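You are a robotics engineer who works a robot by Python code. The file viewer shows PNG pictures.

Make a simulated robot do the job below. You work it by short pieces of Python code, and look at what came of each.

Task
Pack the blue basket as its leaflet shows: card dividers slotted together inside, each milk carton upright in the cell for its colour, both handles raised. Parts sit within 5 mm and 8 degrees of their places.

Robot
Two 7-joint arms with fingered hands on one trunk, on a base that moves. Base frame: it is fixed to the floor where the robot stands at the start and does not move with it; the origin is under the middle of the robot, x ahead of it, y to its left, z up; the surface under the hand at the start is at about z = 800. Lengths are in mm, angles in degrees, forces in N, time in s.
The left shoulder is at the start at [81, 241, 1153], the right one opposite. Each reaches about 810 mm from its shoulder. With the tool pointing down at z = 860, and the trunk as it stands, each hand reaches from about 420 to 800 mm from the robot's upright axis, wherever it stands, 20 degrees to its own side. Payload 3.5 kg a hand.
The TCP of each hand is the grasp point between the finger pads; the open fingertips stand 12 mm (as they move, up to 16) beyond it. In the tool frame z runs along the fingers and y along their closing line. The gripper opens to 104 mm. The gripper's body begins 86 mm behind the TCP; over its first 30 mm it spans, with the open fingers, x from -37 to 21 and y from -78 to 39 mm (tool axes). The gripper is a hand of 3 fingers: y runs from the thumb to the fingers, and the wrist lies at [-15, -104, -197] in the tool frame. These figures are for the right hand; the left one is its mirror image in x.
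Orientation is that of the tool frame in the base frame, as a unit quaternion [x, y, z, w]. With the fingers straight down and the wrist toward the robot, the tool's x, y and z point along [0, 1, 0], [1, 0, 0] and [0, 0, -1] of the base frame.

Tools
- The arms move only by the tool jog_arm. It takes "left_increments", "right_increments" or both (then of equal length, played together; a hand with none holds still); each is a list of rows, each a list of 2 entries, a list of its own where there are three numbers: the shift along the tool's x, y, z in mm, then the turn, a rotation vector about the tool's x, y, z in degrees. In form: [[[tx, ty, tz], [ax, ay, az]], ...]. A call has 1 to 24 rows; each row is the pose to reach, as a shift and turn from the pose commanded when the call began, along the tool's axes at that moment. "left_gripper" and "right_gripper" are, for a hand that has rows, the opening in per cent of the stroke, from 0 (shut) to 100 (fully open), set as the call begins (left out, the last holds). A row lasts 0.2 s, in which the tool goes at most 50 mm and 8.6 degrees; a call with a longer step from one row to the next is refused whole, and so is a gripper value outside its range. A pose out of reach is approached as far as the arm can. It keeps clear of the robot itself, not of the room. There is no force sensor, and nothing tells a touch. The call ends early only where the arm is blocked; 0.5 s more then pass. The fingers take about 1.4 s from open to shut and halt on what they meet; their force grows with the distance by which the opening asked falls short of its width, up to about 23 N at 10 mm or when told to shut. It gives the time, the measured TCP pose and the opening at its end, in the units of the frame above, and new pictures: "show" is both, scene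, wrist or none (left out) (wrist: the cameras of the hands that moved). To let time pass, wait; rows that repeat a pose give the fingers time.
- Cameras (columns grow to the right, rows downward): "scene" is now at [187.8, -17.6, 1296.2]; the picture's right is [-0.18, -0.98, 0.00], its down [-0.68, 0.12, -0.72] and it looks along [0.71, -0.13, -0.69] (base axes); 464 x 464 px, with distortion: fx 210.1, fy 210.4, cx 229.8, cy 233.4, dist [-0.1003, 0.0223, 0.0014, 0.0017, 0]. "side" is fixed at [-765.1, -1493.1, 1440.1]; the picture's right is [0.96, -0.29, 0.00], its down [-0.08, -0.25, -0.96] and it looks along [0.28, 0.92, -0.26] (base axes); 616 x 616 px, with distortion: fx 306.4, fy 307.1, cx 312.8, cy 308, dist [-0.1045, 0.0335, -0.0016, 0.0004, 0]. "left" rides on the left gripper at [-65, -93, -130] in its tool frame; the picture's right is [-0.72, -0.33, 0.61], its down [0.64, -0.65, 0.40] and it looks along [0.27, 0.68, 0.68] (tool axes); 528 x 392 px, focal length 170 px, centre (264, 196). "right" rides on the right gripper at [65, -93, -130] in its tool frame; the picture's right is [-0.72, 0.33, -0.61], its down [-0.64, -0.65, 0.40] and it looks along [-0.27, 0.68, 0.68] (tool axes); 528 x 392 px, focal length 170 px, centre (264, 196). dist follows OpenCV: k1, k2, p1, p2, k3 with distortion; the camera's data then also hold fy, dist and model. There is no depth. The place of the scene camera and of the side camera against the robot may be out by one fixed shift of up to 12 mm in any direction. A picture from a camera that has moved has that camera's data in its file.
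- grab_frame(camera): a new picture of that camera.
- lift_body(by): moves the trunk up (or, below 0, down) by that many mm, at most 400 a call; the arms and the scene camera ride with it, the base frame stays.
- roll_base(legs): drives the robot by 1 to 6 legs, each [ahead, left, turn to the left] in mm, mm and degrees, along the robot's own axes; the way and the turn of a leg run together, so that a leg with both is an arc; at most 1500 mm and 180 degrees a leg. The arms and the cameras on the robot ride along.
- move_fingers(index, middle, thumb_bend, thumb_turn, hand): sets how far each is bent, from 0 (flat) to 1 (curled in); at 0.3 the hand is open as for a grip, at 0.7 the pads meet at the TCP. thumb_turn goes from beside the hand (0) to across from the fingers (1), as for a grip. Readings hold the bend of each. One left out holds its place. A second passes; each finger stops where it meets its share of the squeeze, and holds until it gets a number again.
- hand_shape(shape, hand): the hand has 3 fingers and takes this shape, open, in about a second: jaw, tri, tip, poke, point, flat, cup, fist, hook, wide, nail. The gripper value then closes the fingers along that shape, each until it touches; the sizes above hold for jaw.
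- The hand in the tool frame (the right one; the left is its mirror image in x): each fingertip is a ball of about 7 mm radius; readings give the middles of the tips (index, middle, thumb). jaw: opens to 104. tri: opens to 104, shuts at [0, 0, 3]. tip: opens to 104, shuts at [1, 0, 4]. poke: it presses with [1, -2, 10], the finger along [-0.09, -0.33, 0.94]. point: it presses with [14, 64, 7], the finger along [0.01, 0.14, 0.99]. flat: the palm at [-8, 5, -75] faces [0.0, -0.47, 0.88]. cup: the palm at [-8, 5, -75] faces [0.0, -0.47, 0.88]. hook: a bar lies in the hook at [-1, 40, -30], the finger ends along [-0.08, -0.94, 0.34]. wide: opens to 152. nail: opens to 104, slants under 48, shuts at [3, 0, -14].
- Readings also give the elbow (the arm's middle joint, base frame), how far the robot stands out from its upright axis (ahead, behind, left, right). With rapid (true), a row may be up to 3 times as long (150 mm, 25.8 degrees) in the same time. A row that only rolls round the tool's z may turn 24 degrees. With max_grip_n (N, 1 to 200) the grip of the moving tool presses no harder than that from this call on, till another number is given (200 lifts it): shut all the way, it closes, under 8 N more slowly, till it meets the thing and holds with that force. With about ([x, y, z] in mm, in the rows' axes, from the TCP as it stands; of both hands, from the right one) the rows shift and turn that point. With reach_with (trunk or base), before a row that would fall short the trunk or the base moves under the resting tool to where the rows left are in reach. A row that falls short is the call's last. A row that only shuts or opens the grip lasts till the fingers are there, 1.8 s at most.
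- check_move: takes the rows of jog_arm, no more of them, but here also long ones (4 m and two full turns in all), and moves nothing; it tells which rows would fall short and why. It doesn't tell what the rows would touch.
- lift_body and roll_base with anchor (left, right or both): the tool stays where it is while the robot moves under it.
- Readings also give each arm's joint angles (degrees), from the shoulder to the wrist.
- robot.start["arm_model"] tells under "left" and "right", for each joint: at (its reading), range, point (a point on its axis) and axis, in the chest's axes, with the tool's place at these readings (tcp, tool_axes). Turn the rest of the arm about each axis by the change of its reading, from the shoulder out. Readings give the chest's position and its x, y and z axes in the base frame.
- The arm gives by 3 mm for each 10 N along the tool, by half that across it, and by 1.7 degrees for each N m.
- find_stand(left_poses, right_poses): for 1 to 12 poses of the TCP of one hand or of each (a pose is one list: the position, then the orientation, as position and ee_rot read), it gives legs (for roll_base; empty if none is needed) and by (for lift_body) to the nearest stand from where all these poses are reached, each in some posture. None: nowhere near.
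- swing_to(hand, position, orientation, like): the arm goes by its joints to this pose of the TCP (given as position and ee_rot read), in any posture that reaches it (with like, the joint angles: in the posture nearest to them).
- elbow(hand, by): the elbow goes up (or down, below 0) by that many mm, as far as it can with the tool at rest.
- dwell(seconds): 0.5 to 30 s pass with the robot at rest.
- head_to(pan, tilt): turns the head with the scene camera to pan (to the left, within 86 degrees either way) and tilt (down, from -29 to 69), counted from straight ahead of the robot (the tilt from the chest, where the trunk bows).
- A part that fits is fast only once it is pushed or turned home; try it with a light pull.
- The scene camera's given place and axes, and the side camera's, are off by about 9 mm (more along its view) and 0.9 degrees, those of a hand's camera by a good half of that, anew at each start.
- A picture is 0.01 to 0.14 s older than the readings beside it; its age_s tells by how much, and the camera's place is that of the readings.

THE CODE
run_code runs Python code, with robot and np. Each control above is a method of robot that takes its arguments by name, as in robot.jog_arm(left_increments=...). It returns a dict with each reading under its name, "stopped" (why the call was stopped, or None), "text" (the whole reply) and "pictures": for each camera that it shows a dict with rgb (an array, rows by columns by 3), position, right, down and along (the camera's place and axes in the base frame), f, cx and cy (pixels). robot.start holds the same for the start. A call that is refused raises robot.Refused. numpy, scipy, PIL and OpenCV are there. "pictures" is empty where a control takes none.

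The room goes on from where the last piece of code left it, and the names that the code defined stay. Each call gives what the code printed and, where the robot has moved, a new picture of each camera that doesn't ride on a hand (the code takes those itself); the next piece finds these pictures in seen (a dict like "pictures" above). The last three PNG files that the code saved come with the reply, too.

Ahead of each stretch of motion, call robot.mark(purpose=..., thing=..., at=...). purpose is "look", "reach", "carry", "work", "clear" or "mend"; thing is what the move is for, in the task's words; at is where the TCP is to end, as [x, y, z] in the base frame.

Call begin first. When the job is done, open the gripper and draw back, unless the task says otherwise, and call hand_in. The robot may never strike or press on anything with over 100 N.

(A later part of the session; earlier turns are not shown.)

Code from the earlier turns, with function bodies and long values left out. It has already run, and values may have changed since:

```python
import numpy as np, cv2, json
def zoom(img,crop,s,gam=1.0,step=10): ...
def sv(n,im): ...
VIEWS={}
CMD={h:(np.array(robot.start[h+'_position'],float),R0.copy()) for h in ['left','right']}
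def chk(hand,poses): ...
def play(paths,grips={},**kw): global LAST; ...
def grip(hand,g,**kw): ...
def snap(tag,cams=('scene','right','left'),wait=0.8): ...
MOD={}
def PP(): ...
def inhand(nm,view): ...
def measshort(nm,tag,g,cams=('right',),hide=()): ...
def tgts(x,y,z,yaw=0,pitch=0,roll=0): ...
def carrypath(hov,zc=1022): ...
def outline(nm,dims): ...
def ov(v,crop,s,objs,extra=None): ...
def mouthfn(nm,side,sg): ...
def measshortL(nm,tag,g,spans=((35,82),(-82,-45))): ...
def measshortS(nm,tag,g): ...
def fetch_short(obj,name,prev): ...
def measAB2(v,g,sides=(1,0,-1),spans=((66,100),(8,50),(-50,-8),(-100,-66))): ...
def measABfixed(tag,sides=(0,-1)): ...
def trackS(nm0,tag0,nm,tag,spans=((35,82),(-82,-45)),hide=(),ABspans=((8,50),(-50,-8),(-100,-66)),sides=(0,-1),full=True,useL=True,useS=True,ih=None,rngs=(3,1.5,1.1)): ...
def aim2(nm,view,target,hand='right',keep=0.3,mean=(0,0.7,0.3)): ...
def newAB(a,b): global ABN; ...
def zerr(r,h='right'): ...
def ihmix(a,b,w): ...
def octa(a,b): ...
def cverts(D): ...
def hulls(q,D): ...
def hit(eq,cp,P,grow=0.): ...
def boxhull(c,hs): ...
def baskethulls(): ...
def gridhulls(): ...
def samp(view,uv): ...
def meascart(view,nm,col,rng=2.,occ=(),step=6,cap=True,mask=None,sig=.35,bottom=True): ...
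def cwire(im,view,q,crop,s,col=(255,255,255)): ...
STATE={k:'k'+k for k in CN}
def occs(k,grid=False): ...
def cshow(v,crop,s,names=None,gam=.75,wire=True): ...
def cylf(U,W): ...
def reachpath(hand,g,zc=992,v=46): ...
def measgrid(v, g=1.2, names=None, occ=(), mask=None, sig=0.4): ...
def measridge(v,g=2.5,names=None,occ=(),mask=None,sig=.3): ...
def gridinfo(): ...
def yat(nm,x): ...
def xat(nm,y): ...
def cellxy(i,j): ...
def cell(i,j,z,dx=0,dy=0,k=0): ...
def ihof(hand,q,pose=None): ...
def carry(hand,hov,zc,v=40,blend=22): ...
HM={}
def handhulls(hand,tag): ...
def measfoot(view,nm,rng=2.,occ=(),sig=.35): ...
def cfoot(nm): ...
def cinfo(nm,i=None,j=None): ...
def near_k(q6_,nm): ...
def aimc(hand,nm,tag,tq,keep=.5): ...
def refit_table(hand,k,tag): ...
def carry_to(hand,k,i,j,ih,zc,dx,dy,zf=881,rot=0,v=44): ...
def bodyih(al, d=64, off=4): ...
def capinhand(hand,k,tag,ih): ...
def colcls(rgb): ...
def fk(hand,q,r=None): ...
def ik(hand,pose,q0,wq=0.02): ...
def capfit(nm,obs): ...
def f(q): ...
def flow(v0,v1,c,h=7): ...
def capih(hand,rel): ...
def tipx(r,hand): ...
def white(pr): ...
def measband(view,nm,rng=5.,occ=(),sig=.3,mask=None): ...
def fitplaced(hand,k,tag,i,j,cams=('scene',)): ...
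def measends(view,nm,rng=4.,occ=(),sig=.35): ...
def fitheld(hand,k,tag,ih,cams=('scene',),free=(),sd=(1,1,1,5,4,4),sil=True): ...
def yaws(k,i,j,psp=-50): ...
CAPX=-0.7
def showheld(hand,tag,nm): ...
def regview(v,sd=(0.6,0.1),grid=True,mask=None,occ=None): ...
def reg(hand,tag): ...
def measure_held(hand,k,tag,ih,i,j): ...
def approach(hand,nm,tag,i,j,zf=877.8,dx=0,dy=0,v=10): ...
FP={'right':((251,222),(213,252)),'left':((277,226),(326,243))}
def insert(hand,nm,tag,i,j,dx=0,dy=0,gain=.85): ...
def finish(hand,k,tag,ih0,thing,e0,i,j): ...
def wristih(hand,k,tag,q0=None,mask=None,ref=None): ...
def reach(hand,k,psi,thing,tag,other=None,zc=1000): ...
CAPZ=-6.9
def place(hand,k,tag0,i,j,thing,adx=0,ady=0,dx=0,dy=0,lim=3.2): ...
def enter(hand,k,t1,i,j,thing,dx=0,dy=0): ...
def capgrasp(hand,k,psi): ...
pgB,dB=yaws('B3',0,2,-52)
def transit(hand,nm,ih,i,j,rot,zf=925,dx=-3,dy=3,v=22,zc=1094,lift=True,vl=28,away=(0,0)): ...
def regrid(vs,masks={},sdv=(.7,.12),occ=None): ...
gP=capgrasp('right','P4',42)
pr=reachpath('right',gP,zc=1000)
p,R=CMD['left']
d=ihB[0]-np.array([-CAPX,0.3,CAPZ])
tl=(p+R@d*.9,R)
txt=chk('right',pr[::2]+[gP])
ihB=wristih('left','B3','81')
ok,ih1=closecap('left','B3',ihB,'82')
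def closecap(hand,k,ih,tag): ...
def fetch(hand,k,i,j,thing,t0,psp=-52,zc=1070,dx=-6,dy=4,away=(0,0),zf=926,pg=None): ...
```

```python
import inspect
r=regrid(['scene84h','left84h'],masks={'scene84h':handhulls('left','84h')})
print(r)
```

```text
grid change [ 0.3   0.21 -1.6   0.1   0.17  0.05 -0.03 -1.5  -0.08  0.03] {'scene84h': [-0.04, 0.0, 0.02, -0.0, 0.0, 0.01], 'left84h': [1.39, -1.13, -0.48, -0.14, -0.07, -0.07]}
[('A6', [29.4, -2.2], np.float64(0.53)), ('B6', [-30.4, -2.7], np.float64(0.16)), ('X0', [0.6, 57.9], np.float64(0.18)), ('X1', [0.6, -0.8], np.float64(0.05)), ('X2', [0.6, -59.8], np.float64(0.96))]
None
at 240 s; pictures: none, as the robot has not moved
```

```python
nm=fitheld('left','B2','84h',inhand('h84h','left84h'),sd=(1.3,1.3,1,5,4,4)); cinfo(nm,0,1)
print(cellxy(0,1),cellxy(0,0))
sv('a.png',showheld('left','84h',nm))
sv('b.png',zoom(VIEWS['scene84h']['rgb'],(140,130,330,320),5,.8))
sv('c.png',zoom(VIEWS['left84h']['rgb'],(150,100,480,390),3,.8))
```

```text
bands [1, 1, 2, 2] [('l', ('band', 3), 9, 0.03), ('s', ('band', 3), 9, 0.08), ('l', ('end', 0), 3, -0.56), ('l', ('end', 1), 3, -1.09), ('s', ('end', 0), 3, -0.33), ('s', ('end', 1), 3, -0.79), ('l', ('c',), 25, 0.08), ('s', ('c',), 26, -0.06)]
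h84h cap [  -6.    30.7 1064.3] foot [-12.3  31.6 927.2] yaw 4.1 sd [0.87 0.41 0.58 0.56 0.26 0.37]
   foot-cell [-11.6   3. ] cap-cell [-5.3  2.2] yaw 4.0
(np.float64(-0.6892559052060054), np.float64(28.531940150105378), np.float64(0.055393026578673954)) (np.float64(-1.0470152541327415), np.float64(87.92629310721111), np.float64(0.052675209778618635))
at 240 s; pictures: a.png, b.png, c.png
```

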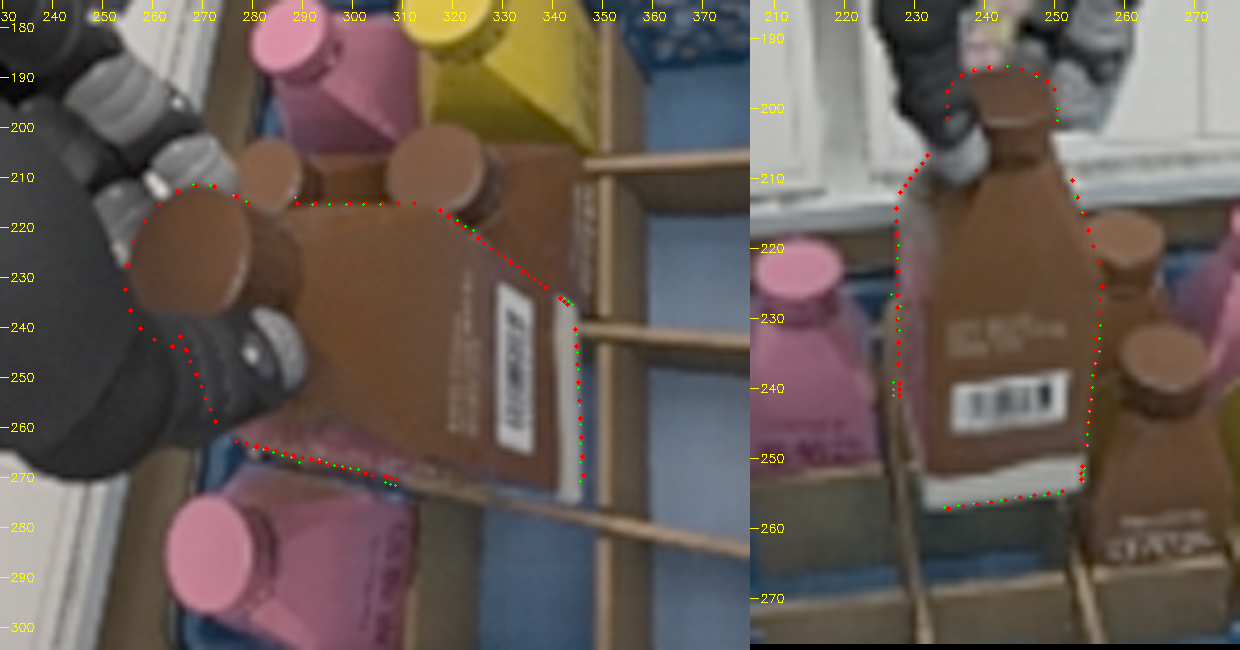

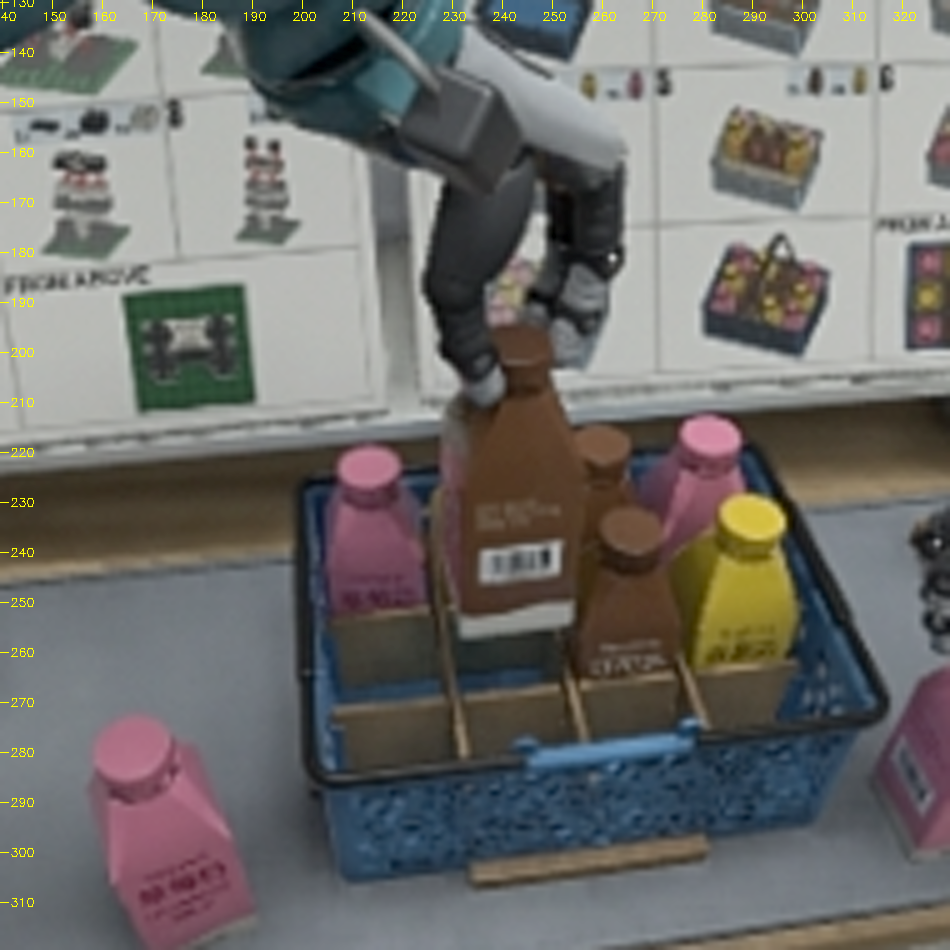

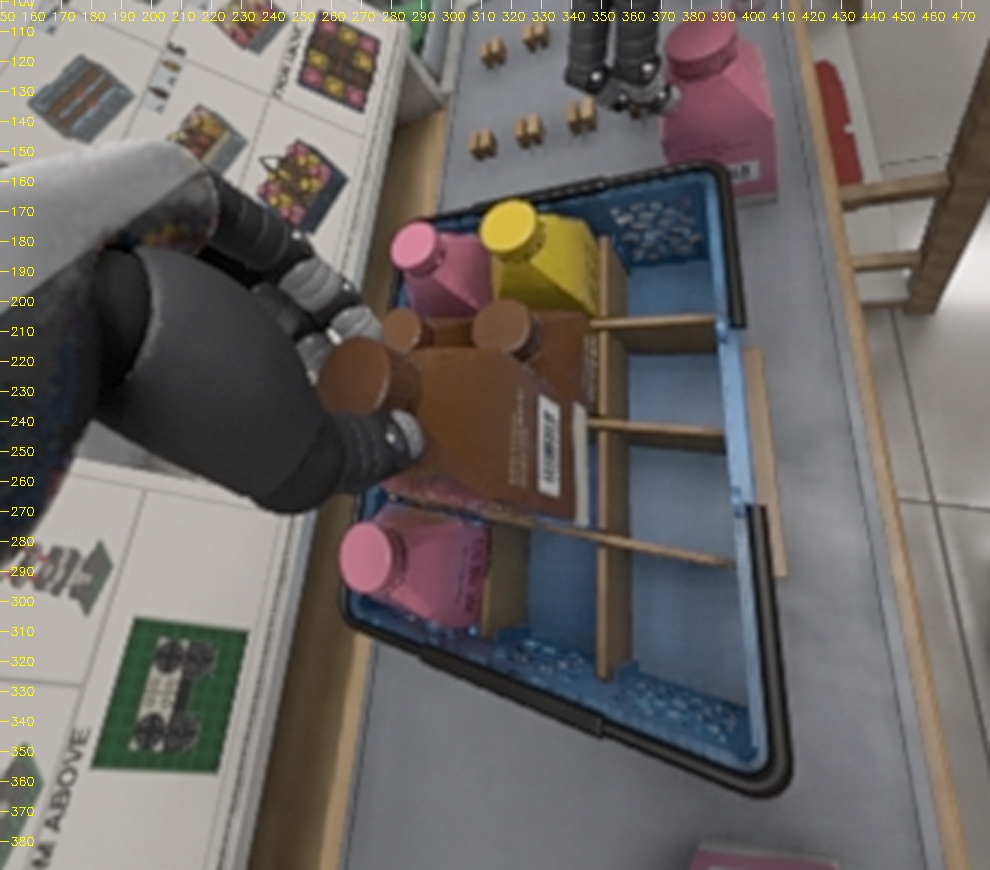

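```python
robot.mark(purpose='carry',thing='brown milk carton',at=np.r_[cell(0,1,0)[:2],944].round().tolist())
ok=place('left','B2','84h',0,1,'brown milk carton',adx=-.5,ady=.3,lim=2.8); print(ok)
```

```text
left pos [ 509.8 -108.  1008.2] err [-0.4 -0.5 -0.7] [0.12 0.09 0.23] yaw -57.98 gap 21.6 tips [[-6.2, 17.6, 4.0], [11.1, 17.5, 3.9], [-0.8, -18.7, 3.3]] 
   q [104.8, 8.9, -86.6, 88.4, 77.4, -59.2, 25.5] elbow [383.8, 258.5, 1179.4]
t 241.8 stopped None chest [62.6, -0.6, 1153.9] base [3.6, -0.2, -0.0]
left84hb VC [ 2.29 -0.56 -1.17 -0.2  -0.11 -0.  ] leaf 11 0.08 ridge res [0.04, -0.02, -0.01, -0.01, 0.02]
scene84hb VC [-0.18 -0.04 -0.13 -0.   -0.01  0.03] leaf 21 0.06 ridge res [-0.04, 0.04, 0.2, -0.03, -0.08]
bands [1, 1, 2, 1] [('l', ('band', 3), 9, -0.05), ('s', ('band', 3), 9, 0.2), ('l', ('end', 0), 3, 0.05), ('l', ('end', 1), 3, -0.47), ('s', ('end', 0), 3, 0.01), ('l', ('c',), 36, -0.03), ('s', ('c',), 27, 0.03)]
h84hb cap [  -0.4   29.9 1015.5] foot [ -1.   29.7 878.2] yaw -1.4 sd [0.78 0.44 0.61 0.53 0.24 0.34]
   foot-cell [-0.3  1.1] cap-cell [0.2 1.4] yaw -1.4
left pos [ 510.  -109.8  993.4] err [ 0.  -1.1 -1.3] [ 0.01  0.28 -0.04] yaw -57.03 gap 21.6 tips [[-6.2, 17.6, 4.0], [11.1, 17.5, 3.9], [-0.8, -18.7, 3.3]] 
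   q [103.8, 8.6, -88.5, 88.8, 75.3, -57.7, 27.9] elbow [384.2, 258.1, 1178.1]
t 243.0 stopped None chest [61.1, -0.5, 1157.3] base [3.6, -0.2, -0.0]
zerr -0.7 -> -1.3 flow [array([-0.03, -0.22,  0.99]), array([ 0.27, -0.23,  0.97])] ok True
left pos [ 510.5 -109.   943. ] err [ 0.5 -0.3 -1.1] [ 0.03 -0.19 -0.01] yaw -57.01 gap 21.6 tips [[-6.2, 17.6, 4.0], [11.1, 17.5, 3.9], [-0.8, -18.7, 3.3]] 
   q [98.5, 8.8, -91.5, 89.3, 68.7, -53.9, 29.7] elbow [381.2, 258.8, 1144.8]
t 244.5 stopped None chest [61.3, -0.6, 1157.3] base [3.6, -0.2, -0.0]
left pos [ 510.4 -109.   943. ] err [ 0.4 -0.3 -1.1] [ 0.03 -0.19 -0.01] yaw -57.01 gap 43.9 tips [[-6.1, 29.8, 3.9], [11.3, 28.4, 3.0], [-0.6, -30.4, 2.8]] 
   q [98.5, 8.8, -91.5, 89.2, 68.7, -53.9, 29.7] elbow [381.2, 258.8, 1144.8]
t 245.9 stopped None chest [61.1, -0.5, 1157.3] base [3.6, -0.2, -0.0]
fB2 cap [ -1.6  27.4 951.4] foot [ -1.6  27.6 814.1] yaw -0.6 sd [0.34 0.18 0.27 0.87 0.16 0.19]
   foot-cell [-0.9 -1. ] cap-cell [-0.9 -1.2] yaw -0.7
True
at 246 s; pictures: scene, side, a.png, b.png
```

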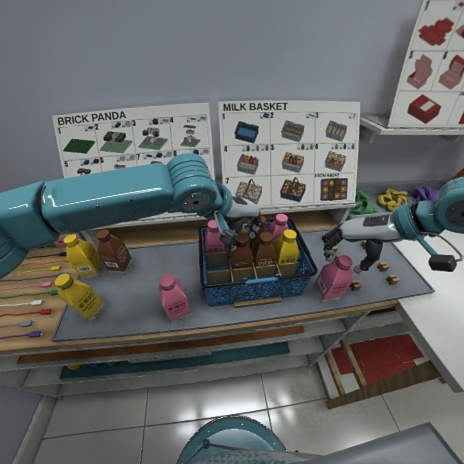

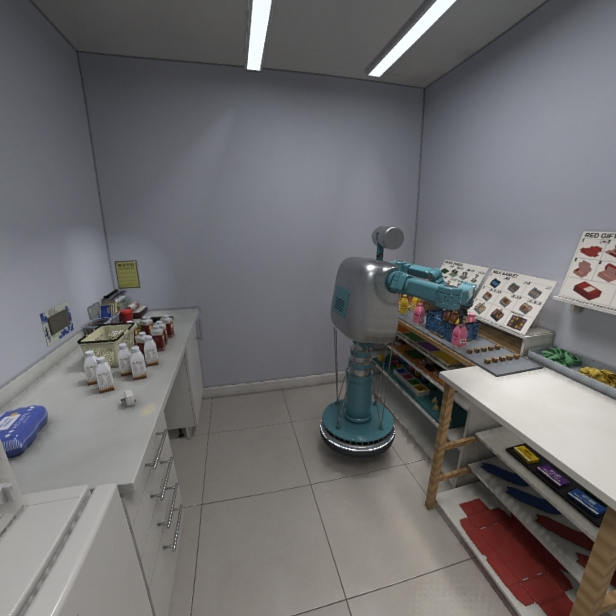

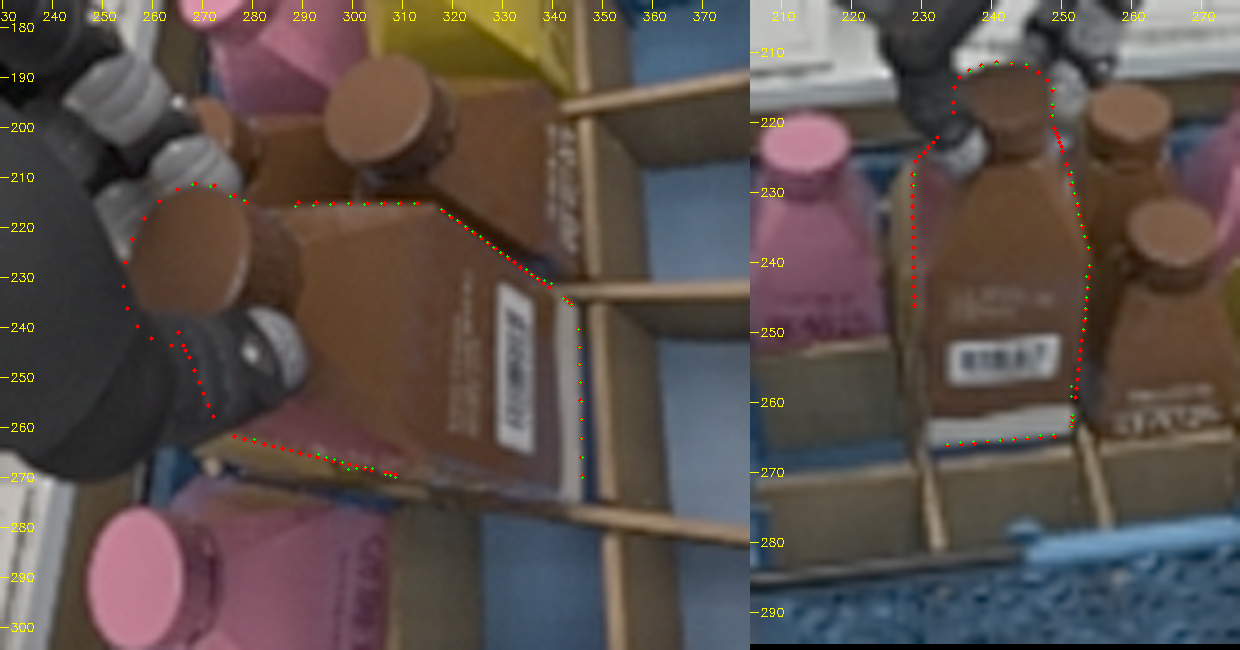

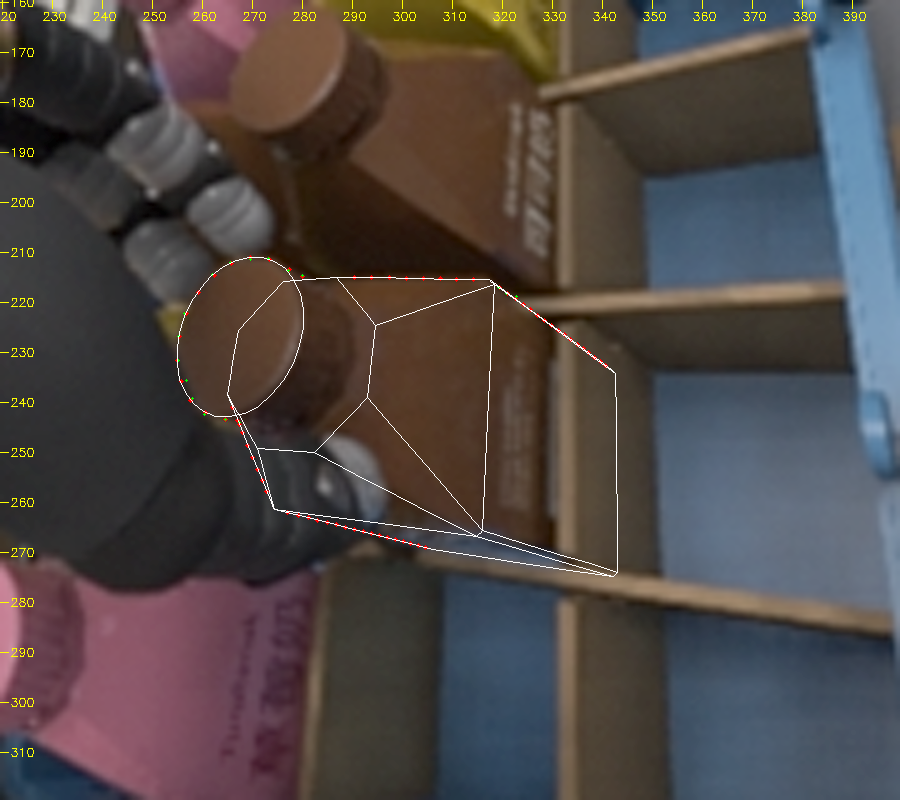

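```python
print(STATE); print(yaws('Y2',0,0,-52))
fetch('left','Y2',0,0,'yellow milk carton','85',psp=-52,zc=1090,dx=-3,dy=4)
```

```text
{'Y1': 'kY1', 'B1': 'kB1', 'P1': 'fP1', 'B2': 'fB2', 'B3': 'fB3', 'Y2': 'kY2', 'Y3': 'fY3', 'P2': 'kP2', 'P3': 'fP3', 'Y4': 'fY4', 'P4': 'kP4', 'B4': 'fB4'}
(np.float64(8.141418096673505), np.float64(-60.141418096673505))
grasp yaw 8.141418096673505 turn -60.141418096673505
left pos [466.4 285.3 938.2] err [-0.7 -2.1 -1.3] [-0.4  -0.11 -0.11] yaw 8.03 gap 46.2 tips [[-5.4, 30.3, 4.1], [10.1, 29.6, 4.1], [-0.4, -31.0, 3.4]] 
   q [99.6, 71.7, -93.8, 132.9, 51.7, -75.1, 75.0] elbow [204.1, 519.9, 1150.9]
t 249.5 stopped None chest [61.1, -0.5, 1157.0] base [3.6, -0.2, -0.0]
w85 62 [467.3 289.5 946.4 -33.7   0.   -0. ] [0.27 0.21 0.47 0.64] in hand [ 1.3  0.6 -6.2]
left pos [466.8 285.6 938.2] err [-0.3 -1.8 -1.3] [-0.24 -0.1  -0.11] yaw 8.03 gap 23.1 tips [[-6.6, 18.6, 3.6], [11.4, 18.1, 4.1], [-1.0, -19.8, 2.5]] 
   q [99.6, 71.7, -93.9, 132.9, 51.5, -75.2, 75.1] elbow [204.1, 519.9, 1150.9]
t 251.2 stopped None chest [61.2, -0.5, 1157.0] base [3.6, -0.2, -0.0]
w85g 62 [468.9 289.1 946.  -33.8  -0.   -0. ] [0.27 0.2  0.6  0.46] in hand [ 0.7  0.1 -7.4]
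tips (array([1.9, 0.2]), np.float64(20.2)) ok True
left pos [ 511.2  -45.2 1053.7] err [ 0.2 -0.7 -3.1] [-0.24 -0.06 -0.02] yaw -51.46 gap 21.8 tips [[-7.1, 17.7, 4.4], [11.0, 17.0, 3.7], [0.1, -18.1, 2.7]] 
   q [107.7, 18.4, -82.3, 95.0, 81.7, -66.0, 28.7] elbow [371.8, 309.2, 1202.2]
t 257.4 stopped None chest [60.2, -0.1, 1159.4] base [3.6, -0.2, -0.0]
left85h VC [ 1.53 -1.18 -0.41 -0.09 -0.08 -0.  ] leaf 17 0.09 ridge res [0.0, 0.0, -0.02, 0.02]
scene85h VC [-0.15 -0.05 -0.05  0.   -0.    0.04] leaf 24 0.06 ridge res [0.02, 0.13, 0.02, -0.08]
bands [1, 1, 2, 2] [('l', ('band', 3), 9, -0.04), ('s', ('band', 3), 9, 0.03), ('l', ('end', 0), 3, -0.29), ('l', ('end', 1), 3, -0.5), ('s', ('end', 0), 3, -0.24), ('s', ('end', 1), 3, -0.03), ('l', ('c',), 49, -0.1), ('s', ('c',), 59, -0.05)]
h85h cap [  -4.9   90.9 1063.4] foot [-10.4  88.2 926.2] yaw -2.7 sd [0.81 0.39 0.53 0.65 0.26 0.36]
   foot-cell [-9.3  0.3] cap-cell [-3.8  2.9] yaw -2.7
[-1.18  1.09  0.91]
at 257 s; pictures: scene, side, a.png, b.png
```

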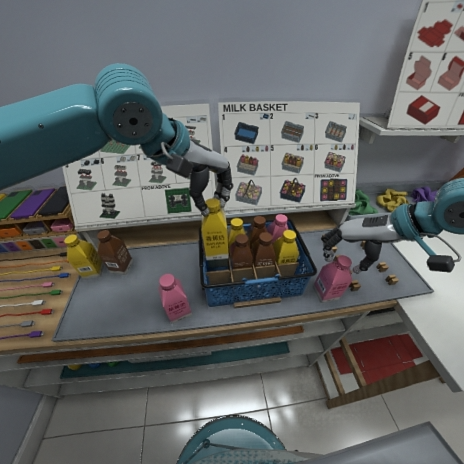

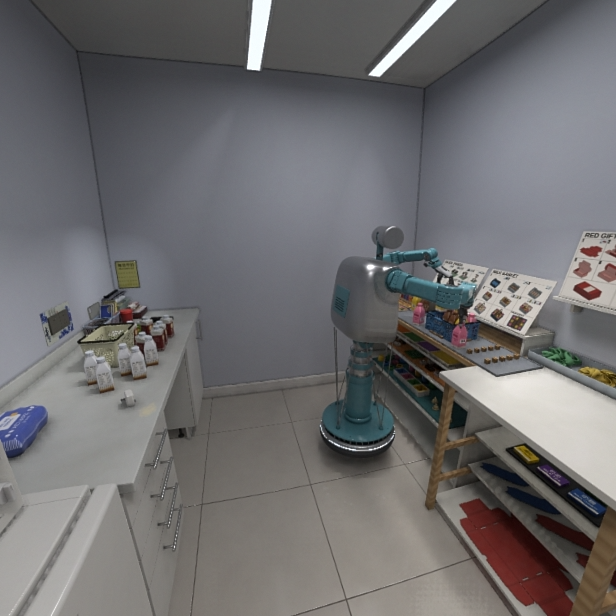

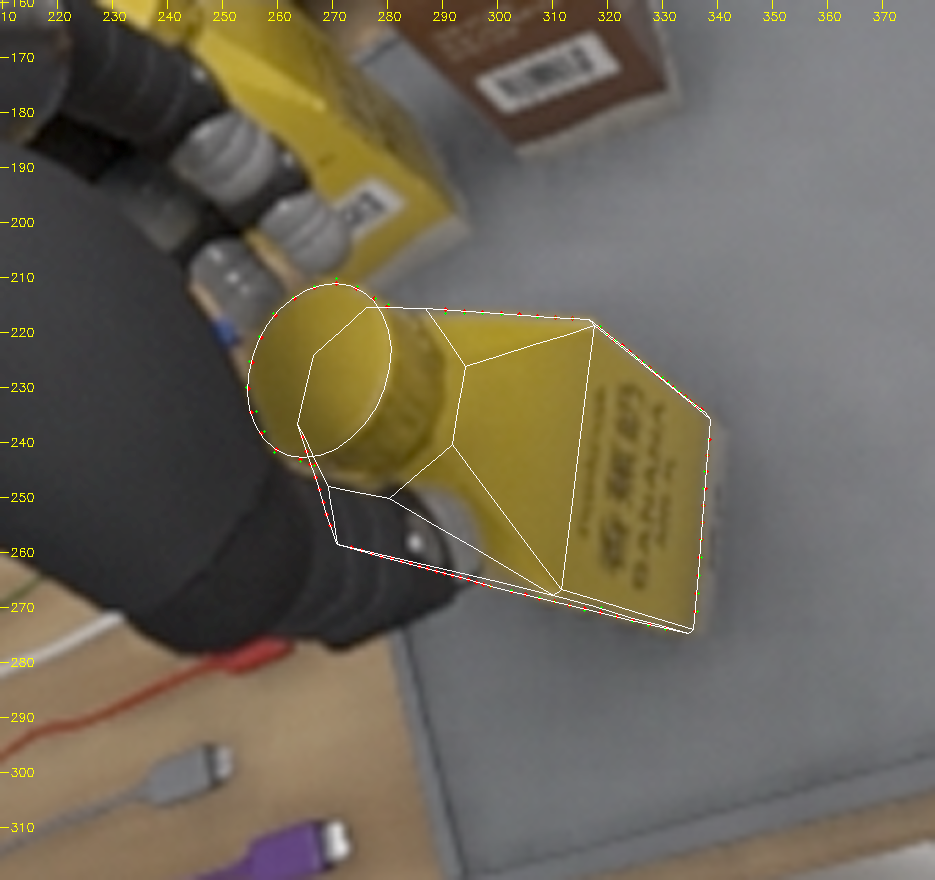

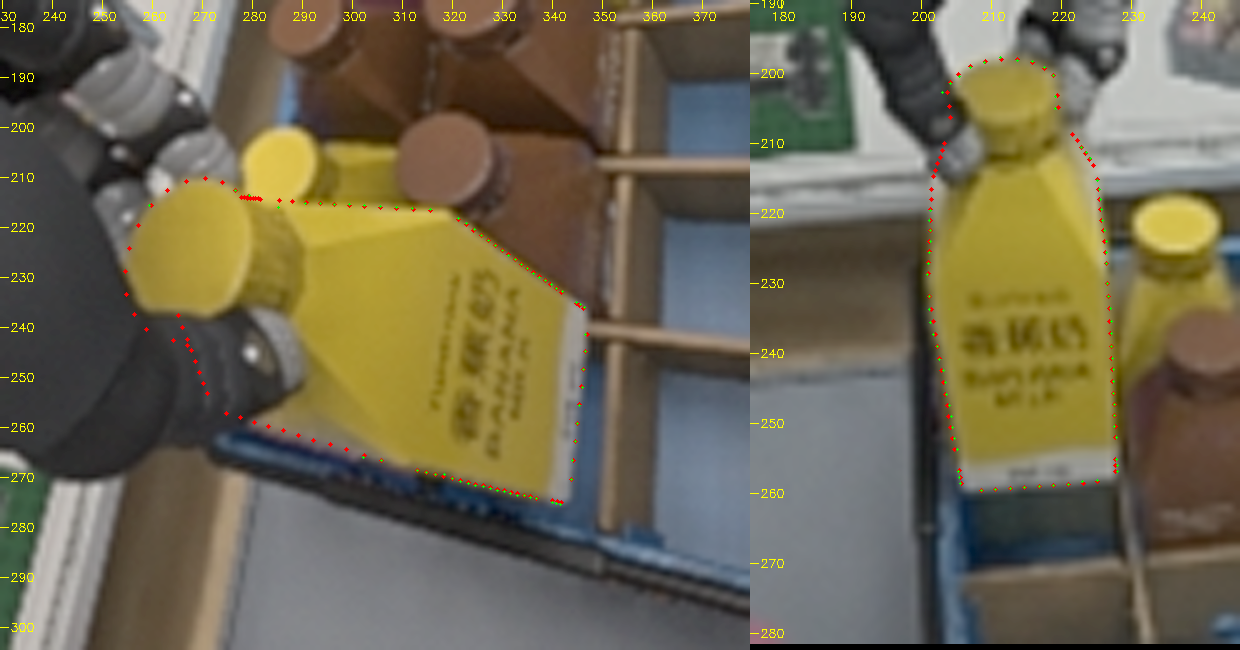

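```python
ok=place('left','Y2','85h',0,0,'yellow milk carton',adx=-.3,ady=.3,dy=.6,lim=2.8); print(ok)
```

```text
left pos [ 515.3  -46.7 1006.6] err [ 0.9  1.  -1.8] [ 0.36  0.22 -0.02] yaw -48.68 gap 21.9 tips [[-7.2, 19.5, 3.6], [11.0, 17.0, 3.7], [-1.4, -19.2, 3.4]] 
   q [105.4, 18.2, -87.7, 98.2, 72.8, -62.7, 35.9] elbow [374.0, 308.2, 1186.6]
t 259.3 stopped None chest [61.4, -0.5, 1158.8] base [3.6, -0.2, -0.0]
left85hb VC [ 1.77 -0.55 -1.44 -0.14 -0.08 -0.01] leaf 18 0.1 ridge res [0.0, -0.01, 0.03, -0.02]
scene85hb VC [-0.11 -0.1  -0.    0.01 -0.    0.04] leaf 21 0.06 ridge res [0.03, 0.13, 0.01, -0.07]
bands [1, 1, 2, 2] [('l', ('band', 3), 9, -0.08), ('s', ('band', 3), 8, 0.2), ('l', ('end', 0), 3, 0.01), ('l', ('end', 1), 3, -0.38), ('s', ('end', 0), 3, -0.14), ('s', ('end', 1), 3, -0.06), ('l', ('c',), 52, -0.04), ('s', ('c',), 56, 0.15)]
h85hb cap [  -1.4   90.  1016.7] foot [ -1.9  89.5 879.4] yaw 1.6 sd [0.83 0.33 0.6  0.65 0.23 0.37]
   foot-cell [-0.9  1.6] cap-cell [-0.4  2.1] yaw 1.5
left pos [515.7 -49.7 992.3] err [ 1.1 -0.8 -0.7] [-0.03  0.08  0.06] yaw -49.89 gap 21.9 tips [[-7.2, 19.5, 3.6], [11.0, 17.0, 3.7], [-1.4, -19.2, 3.4]] 
   q [103.6, 18.1, -88.5, 98.2, 71.3, -61.1, 34.9] elbow [375.6, 307.9, 1175.6]
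t 260.4 stopped None chest [61.4, -0.5, 1158.8] base [3.6, -0.2, -0.0]
zerr -1.8 -> -0.7 flow [array([-0.1,  0.2,  1. ]), array([ 0.07, -0.08,  0.99])] ok True
left pos [514.  -49.8 942.2] err [-0.6 -0.9 -0.3] [ 0.01 -0.02 -0.04] yaw -50.00 gap 21.9 tips [[-8.2, 18.8, 3.4], [11.0, 17.0, 3.7], [-1.4, -19.2, 3.4]] 
   q [99.8, 18.0, -92.4, 98.9, 65.2, -57.2, 37.8] elbow [376.5, 307.6, 1149.3]
t 262.1 stopped None chest [61.7, 0.4, 1155.9] base [3.6, -0.2, -0.0]
left pos [514.  -49.8 942.2] err [-0.6 -0.9 -0.3] [-0.14  0.04 -0.05] yaw -50.00 gap 43.5 tips [[-5.7, 29.1, 3.5], [10.7, 29.1, 4.3], [1.2, -29.9, 2.7]] 
   q [99.7, 18.0, -92.4, 98.8, 65.2, -57.1, 37.7] elbow [376.5, 307.6, 1149.3]
t 263.4 stopped None chest [61.3, 0.5, 1156.1] base [3.6, -0.2, -0.0]
fY2 cap [ -1.7  85.9 951.2] foot [ -1.7  85.8 813.9] yaw 2.0 sd [0.35 0.17 0.26 0.59 0.17 0.19]
   foot-cell [-0.6 -2.1] cap-cell [-0.7 -2. ] yaw 1.9
True
at 263 s; pictures: scene, side, a.png, b.png
```

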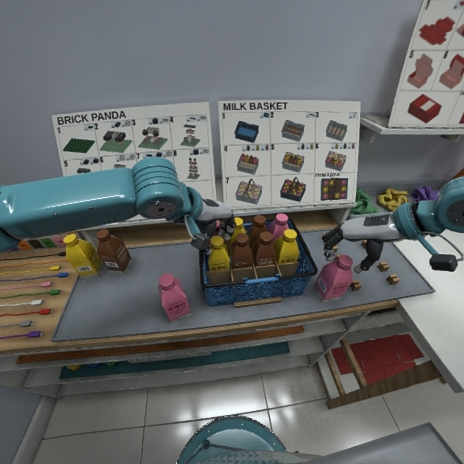

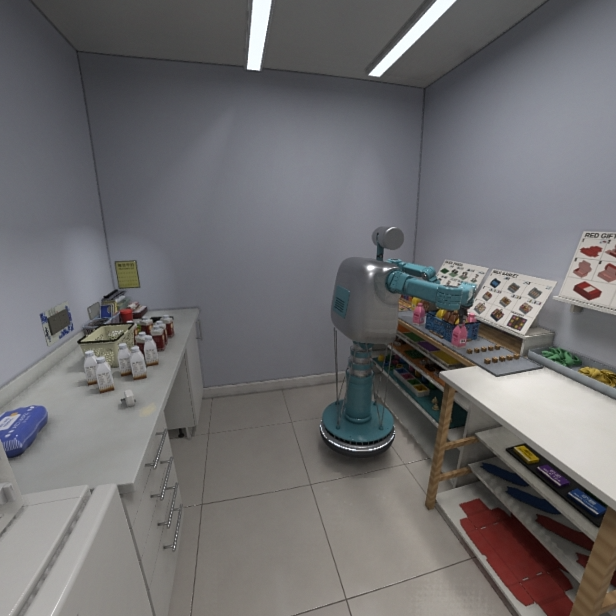

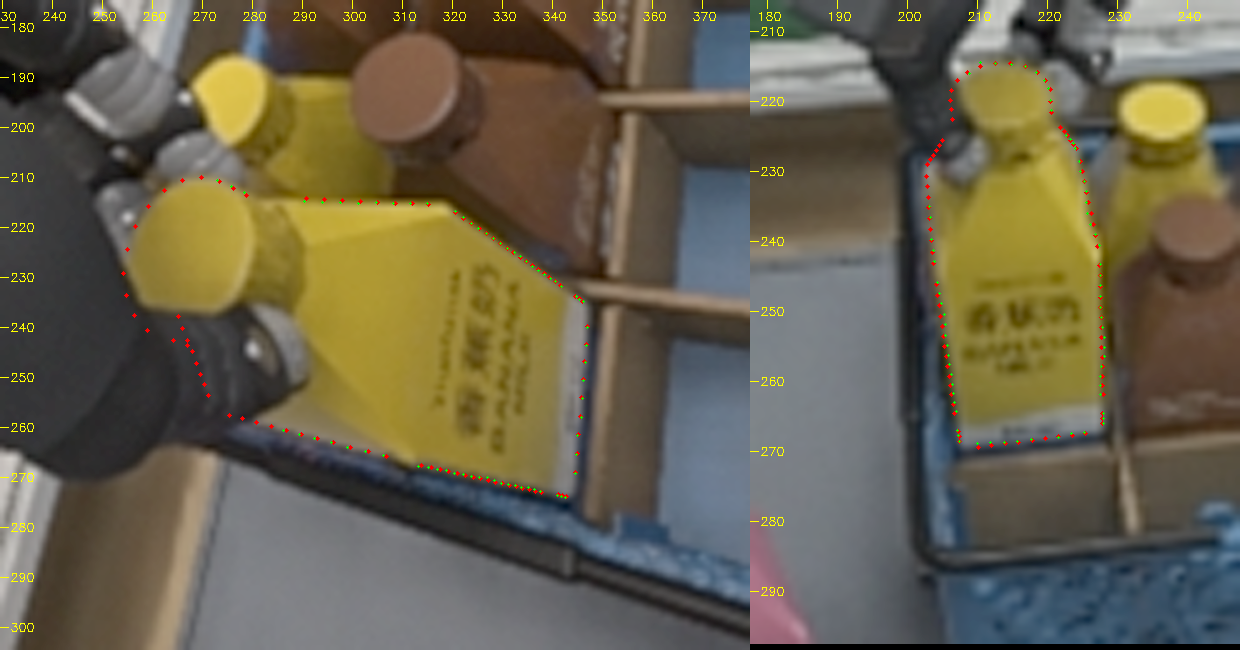

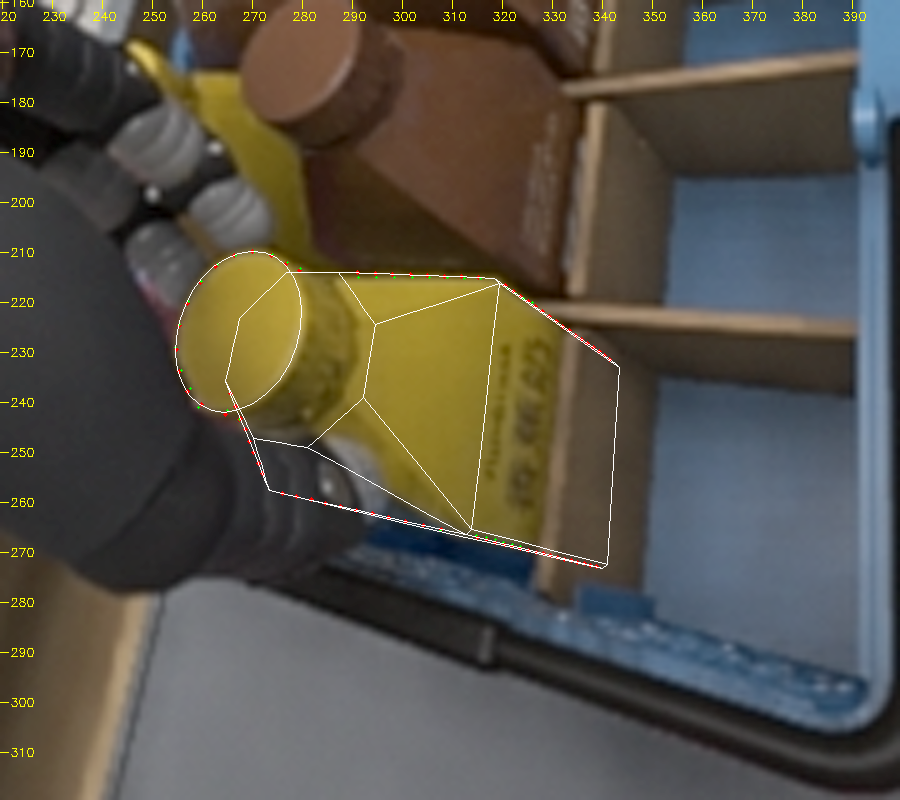

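```python
pg,d=yaws('Y1',-1,2,-52); print(pg,d); dY1=d
ihY1=reach('left','Y1',pg,'yellow milk carton','86')
snap('86r',cams=('scene','right'),wait=0)
ihP4=wristih('right','P4','86r')
sv('b.png',cshow('right86r',(140,150,330,320),5,['w86r']))
print(CMD['right'][0],yaws('P4',-1,3,42))
```

```text
-45.98449628864685 -6.015503711353148
left pos [595.1 315.  939.9] err [ 1.  -0.7 -0.1] [-0.06 -0.15 -0.22] yaw -46.21 gap 46.7 tips [[-6.7, 29.9, 4.2], [10.9, 31.7, 4.1], [-0.4, -31.0, 2.8]] 
   q [92.4, 57.8, -82.4, 80.5, 102.7, -57.1, -28.8] elbow [264.1, 483.3, 1133.4]
t 267.0 stopped None chest [61.2, 0.4, 1157.5] base [3.6, -0.2, -0.0]
w86 65 [596.  317.4 946.9   1.8   0.    0. ] [0.31 0.17 0.45 0.57] in hand [ 0.6 -0.5 -6.7]
w86r 66 [ 407.  -318.2  946.7   -1.    -0.     0. ] [0.32 0.21 0.52 0.6 ] in hand [ 0.  -2.  -7.5]
[ 407.2703293  -318.27911077  939.517227  ] (np.float64(43.30912163460812), np.float64(-1.3091216346081183))
at 267 s; pictures: scene, side, a.png, b.png
```

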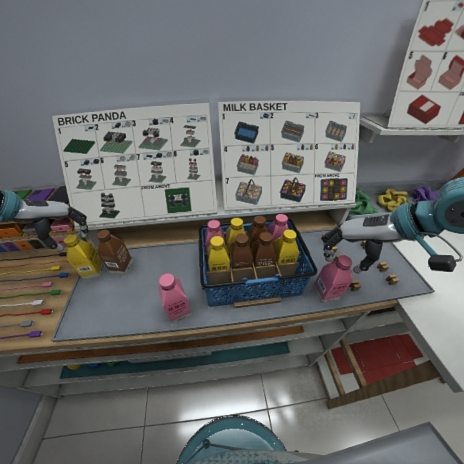

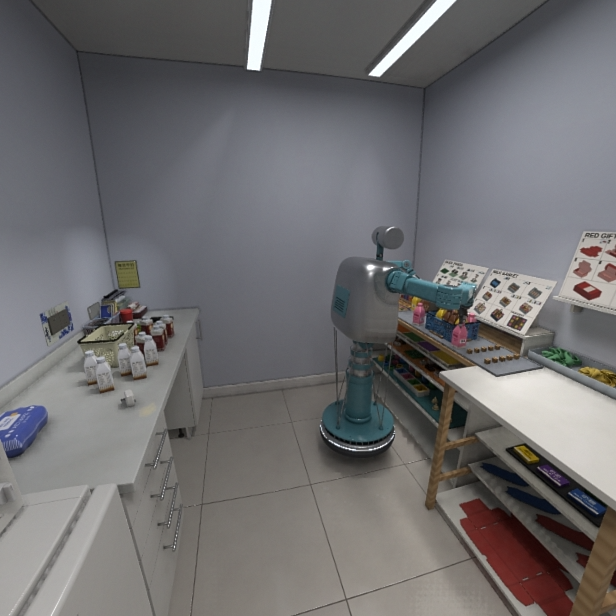

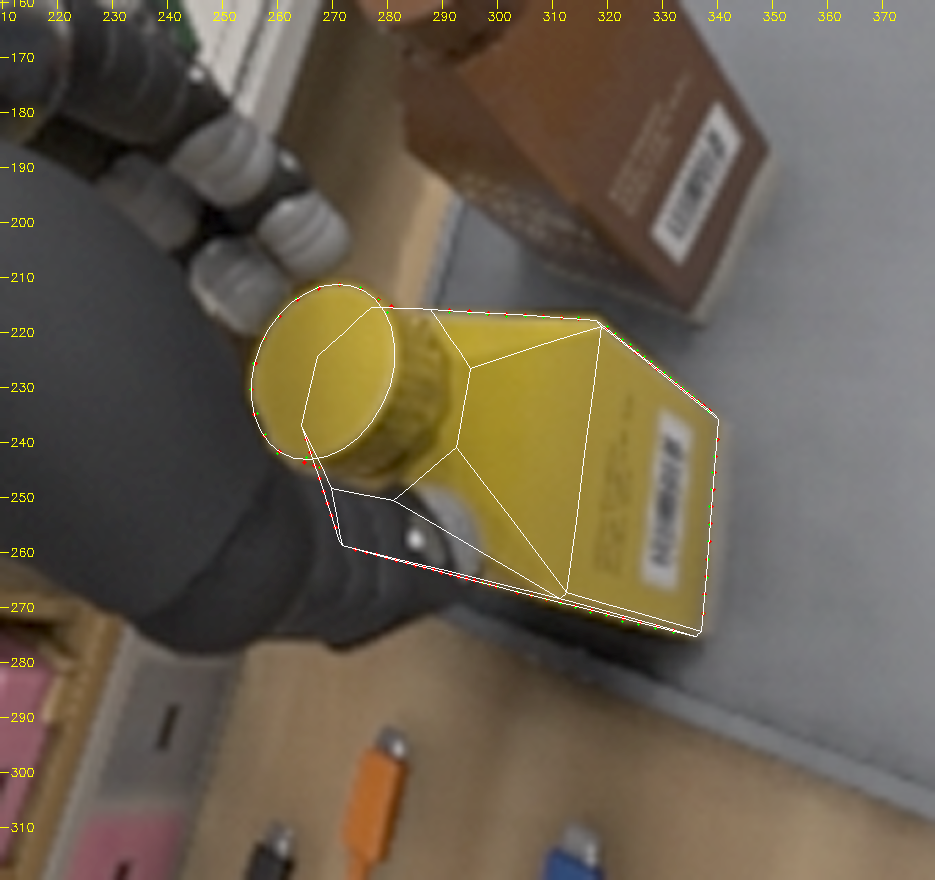

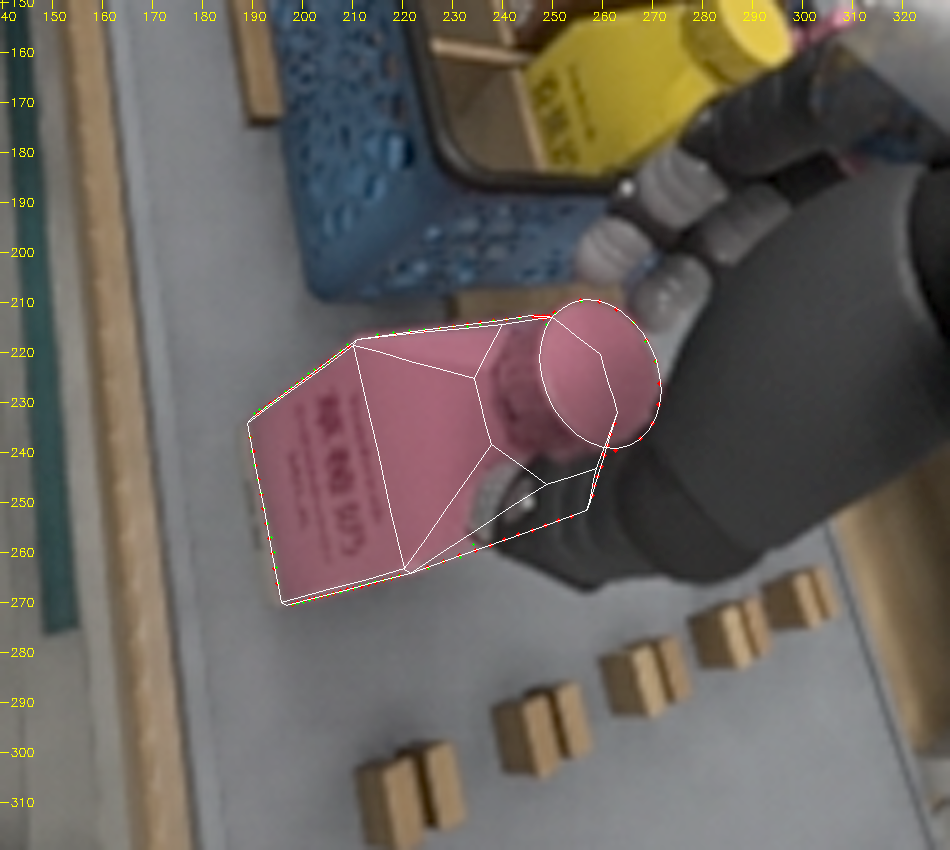

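```python
robot.mark(purpose='reach',thing='pink milk carton',at=CMD['right'][0].round().tolist())
ok,ih1=closecap('right','P4',ihP4,'86rg')
if ok:
    robot.mark(purpose='carry',thing='pink milk carton',at=np.r_[cell(-1,3,0)[:2],944].round().tolist())
    play({'right':transit('right','kP4',ih1,-1,3,-1.3,zf=926,dx=0,dy=-1,zc=1068)})
    nm,e,ey=measure_held('right','P4','86rh',ih1,-1,3); print(flow('right86rg','right86rh',FP['right'][0]))
    sv('b.png',showheld('right','86rh',nm))
    sv('a.png',zoom(VIEWS['right86rh']['rgb'],(100,110,340,340),4,.8))
else: sv('b.png',zoom(VIEWS['right86rg']['rgb'],(170,160,320,300),7,.7))
```

```text
right pos [ 405.4 -316.9  940.5] err [0.1 2.3 0.4] [-0.1   0.05 -0.16] yaw 41.84 gap 45.5 tips [[6.0, 29.3, 4.1], [-10.9, 29.4, 4.0], [-0.4, -31.5, 3.4]] 
   q [78.0, 92.1, -72.3, 128.9, 91.9, -49.7, -6.4] elbow [98.5, -543.1, 1156.0]
t 267.6 stopped None chest [61.1, 0.4, 1157.5] base [3.6, -0.2, -0.0]
right pos [ 405.3 -317.   940.7] err [0.  2.2 0.6] [-0.1   0.05 -0.16] yaw 41.84 gap 22.8 tips [[6.1, 18.9, 3.7], [-10.7, 19.2, 4.3], [-0.4, -18.5, 2.6]] 
   q [78.1, 92.1, -72.3, 128.9, 91.9, -49.7, -6.4] elbow [98.5, -543.1, 1156.0]
t 269.1 stopped None chest [61.0, 0.3, 1157.5] base [3.6, -0.2, -0.0]
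w86rg 62 [ 407.6 -318.7  946.7   -0.1   -0.    -0. ] [0.31 0.2  0.6  0.59] in hand [-0.4  0.5 -6.6]
tips (array([-2.6,  1.2]), np.float64(19.8)) ok True
right pos [ 444.4 -224.5 1056.5] err [-0.9  0.2 -0.8] [-0.3  -0.06  0.05] yaw 39.07 gap 21.0 tips [[7.2, 17.8, 4.2], [-10.4, 19.3, 3.6], [1.0, -17.9, 2.9]] 
   q [95.8, 68.2, -62.9, 126.2, 90.1, -75.0, 20.1] elbow [216.9, -511.7, 1159.5]
t 272.4 stopped None chest [62.4, 0.5, 1156.5] base [3.6, -0.2, -0.0]
right86rh VC [ 0.04  0.76  0.25 -0.09  0.    0.02] leaf 12 0.18 ridge res [-0.04, 0.01, -0.03]
scene86rh VC [-0.15 -0.09  0.11  0.    0.    0.02] leaf 27 0.06 ridge res [0.03, 0.12, 0.03, -0.08]
bands [1, 2, 2, 2] [('r', ('band', 1), 9, -0.12), ('s', ('band', 1), 9, 0.18), ('s', ('band', 2), 9, -0.02), ('r', ('end', 0), 3, -0.57), ('r', ('end', 1), 3, -0.01), ('s', ('end', 0), 3, -0.04), ('s', ('end', 1), 3, -0.34), ('r', ('c',), 50, -0.11), ('s', ('c',), 42, 0.24)]
h86rh cap [ -59.3  -91.4 1063.6] foot [-59.4 -91.3 926.3] yaw 0.6 sd [0.78 0.42 0.46 0.56 0.37 0.25]
   foot-cell [-0.2 -0.1] cap-cell [-0.1 -0.2] yaw 0.3
[-0.32 -0.71  0.98]
at 272 s; pictures: scene, side, b.png, a.png
```

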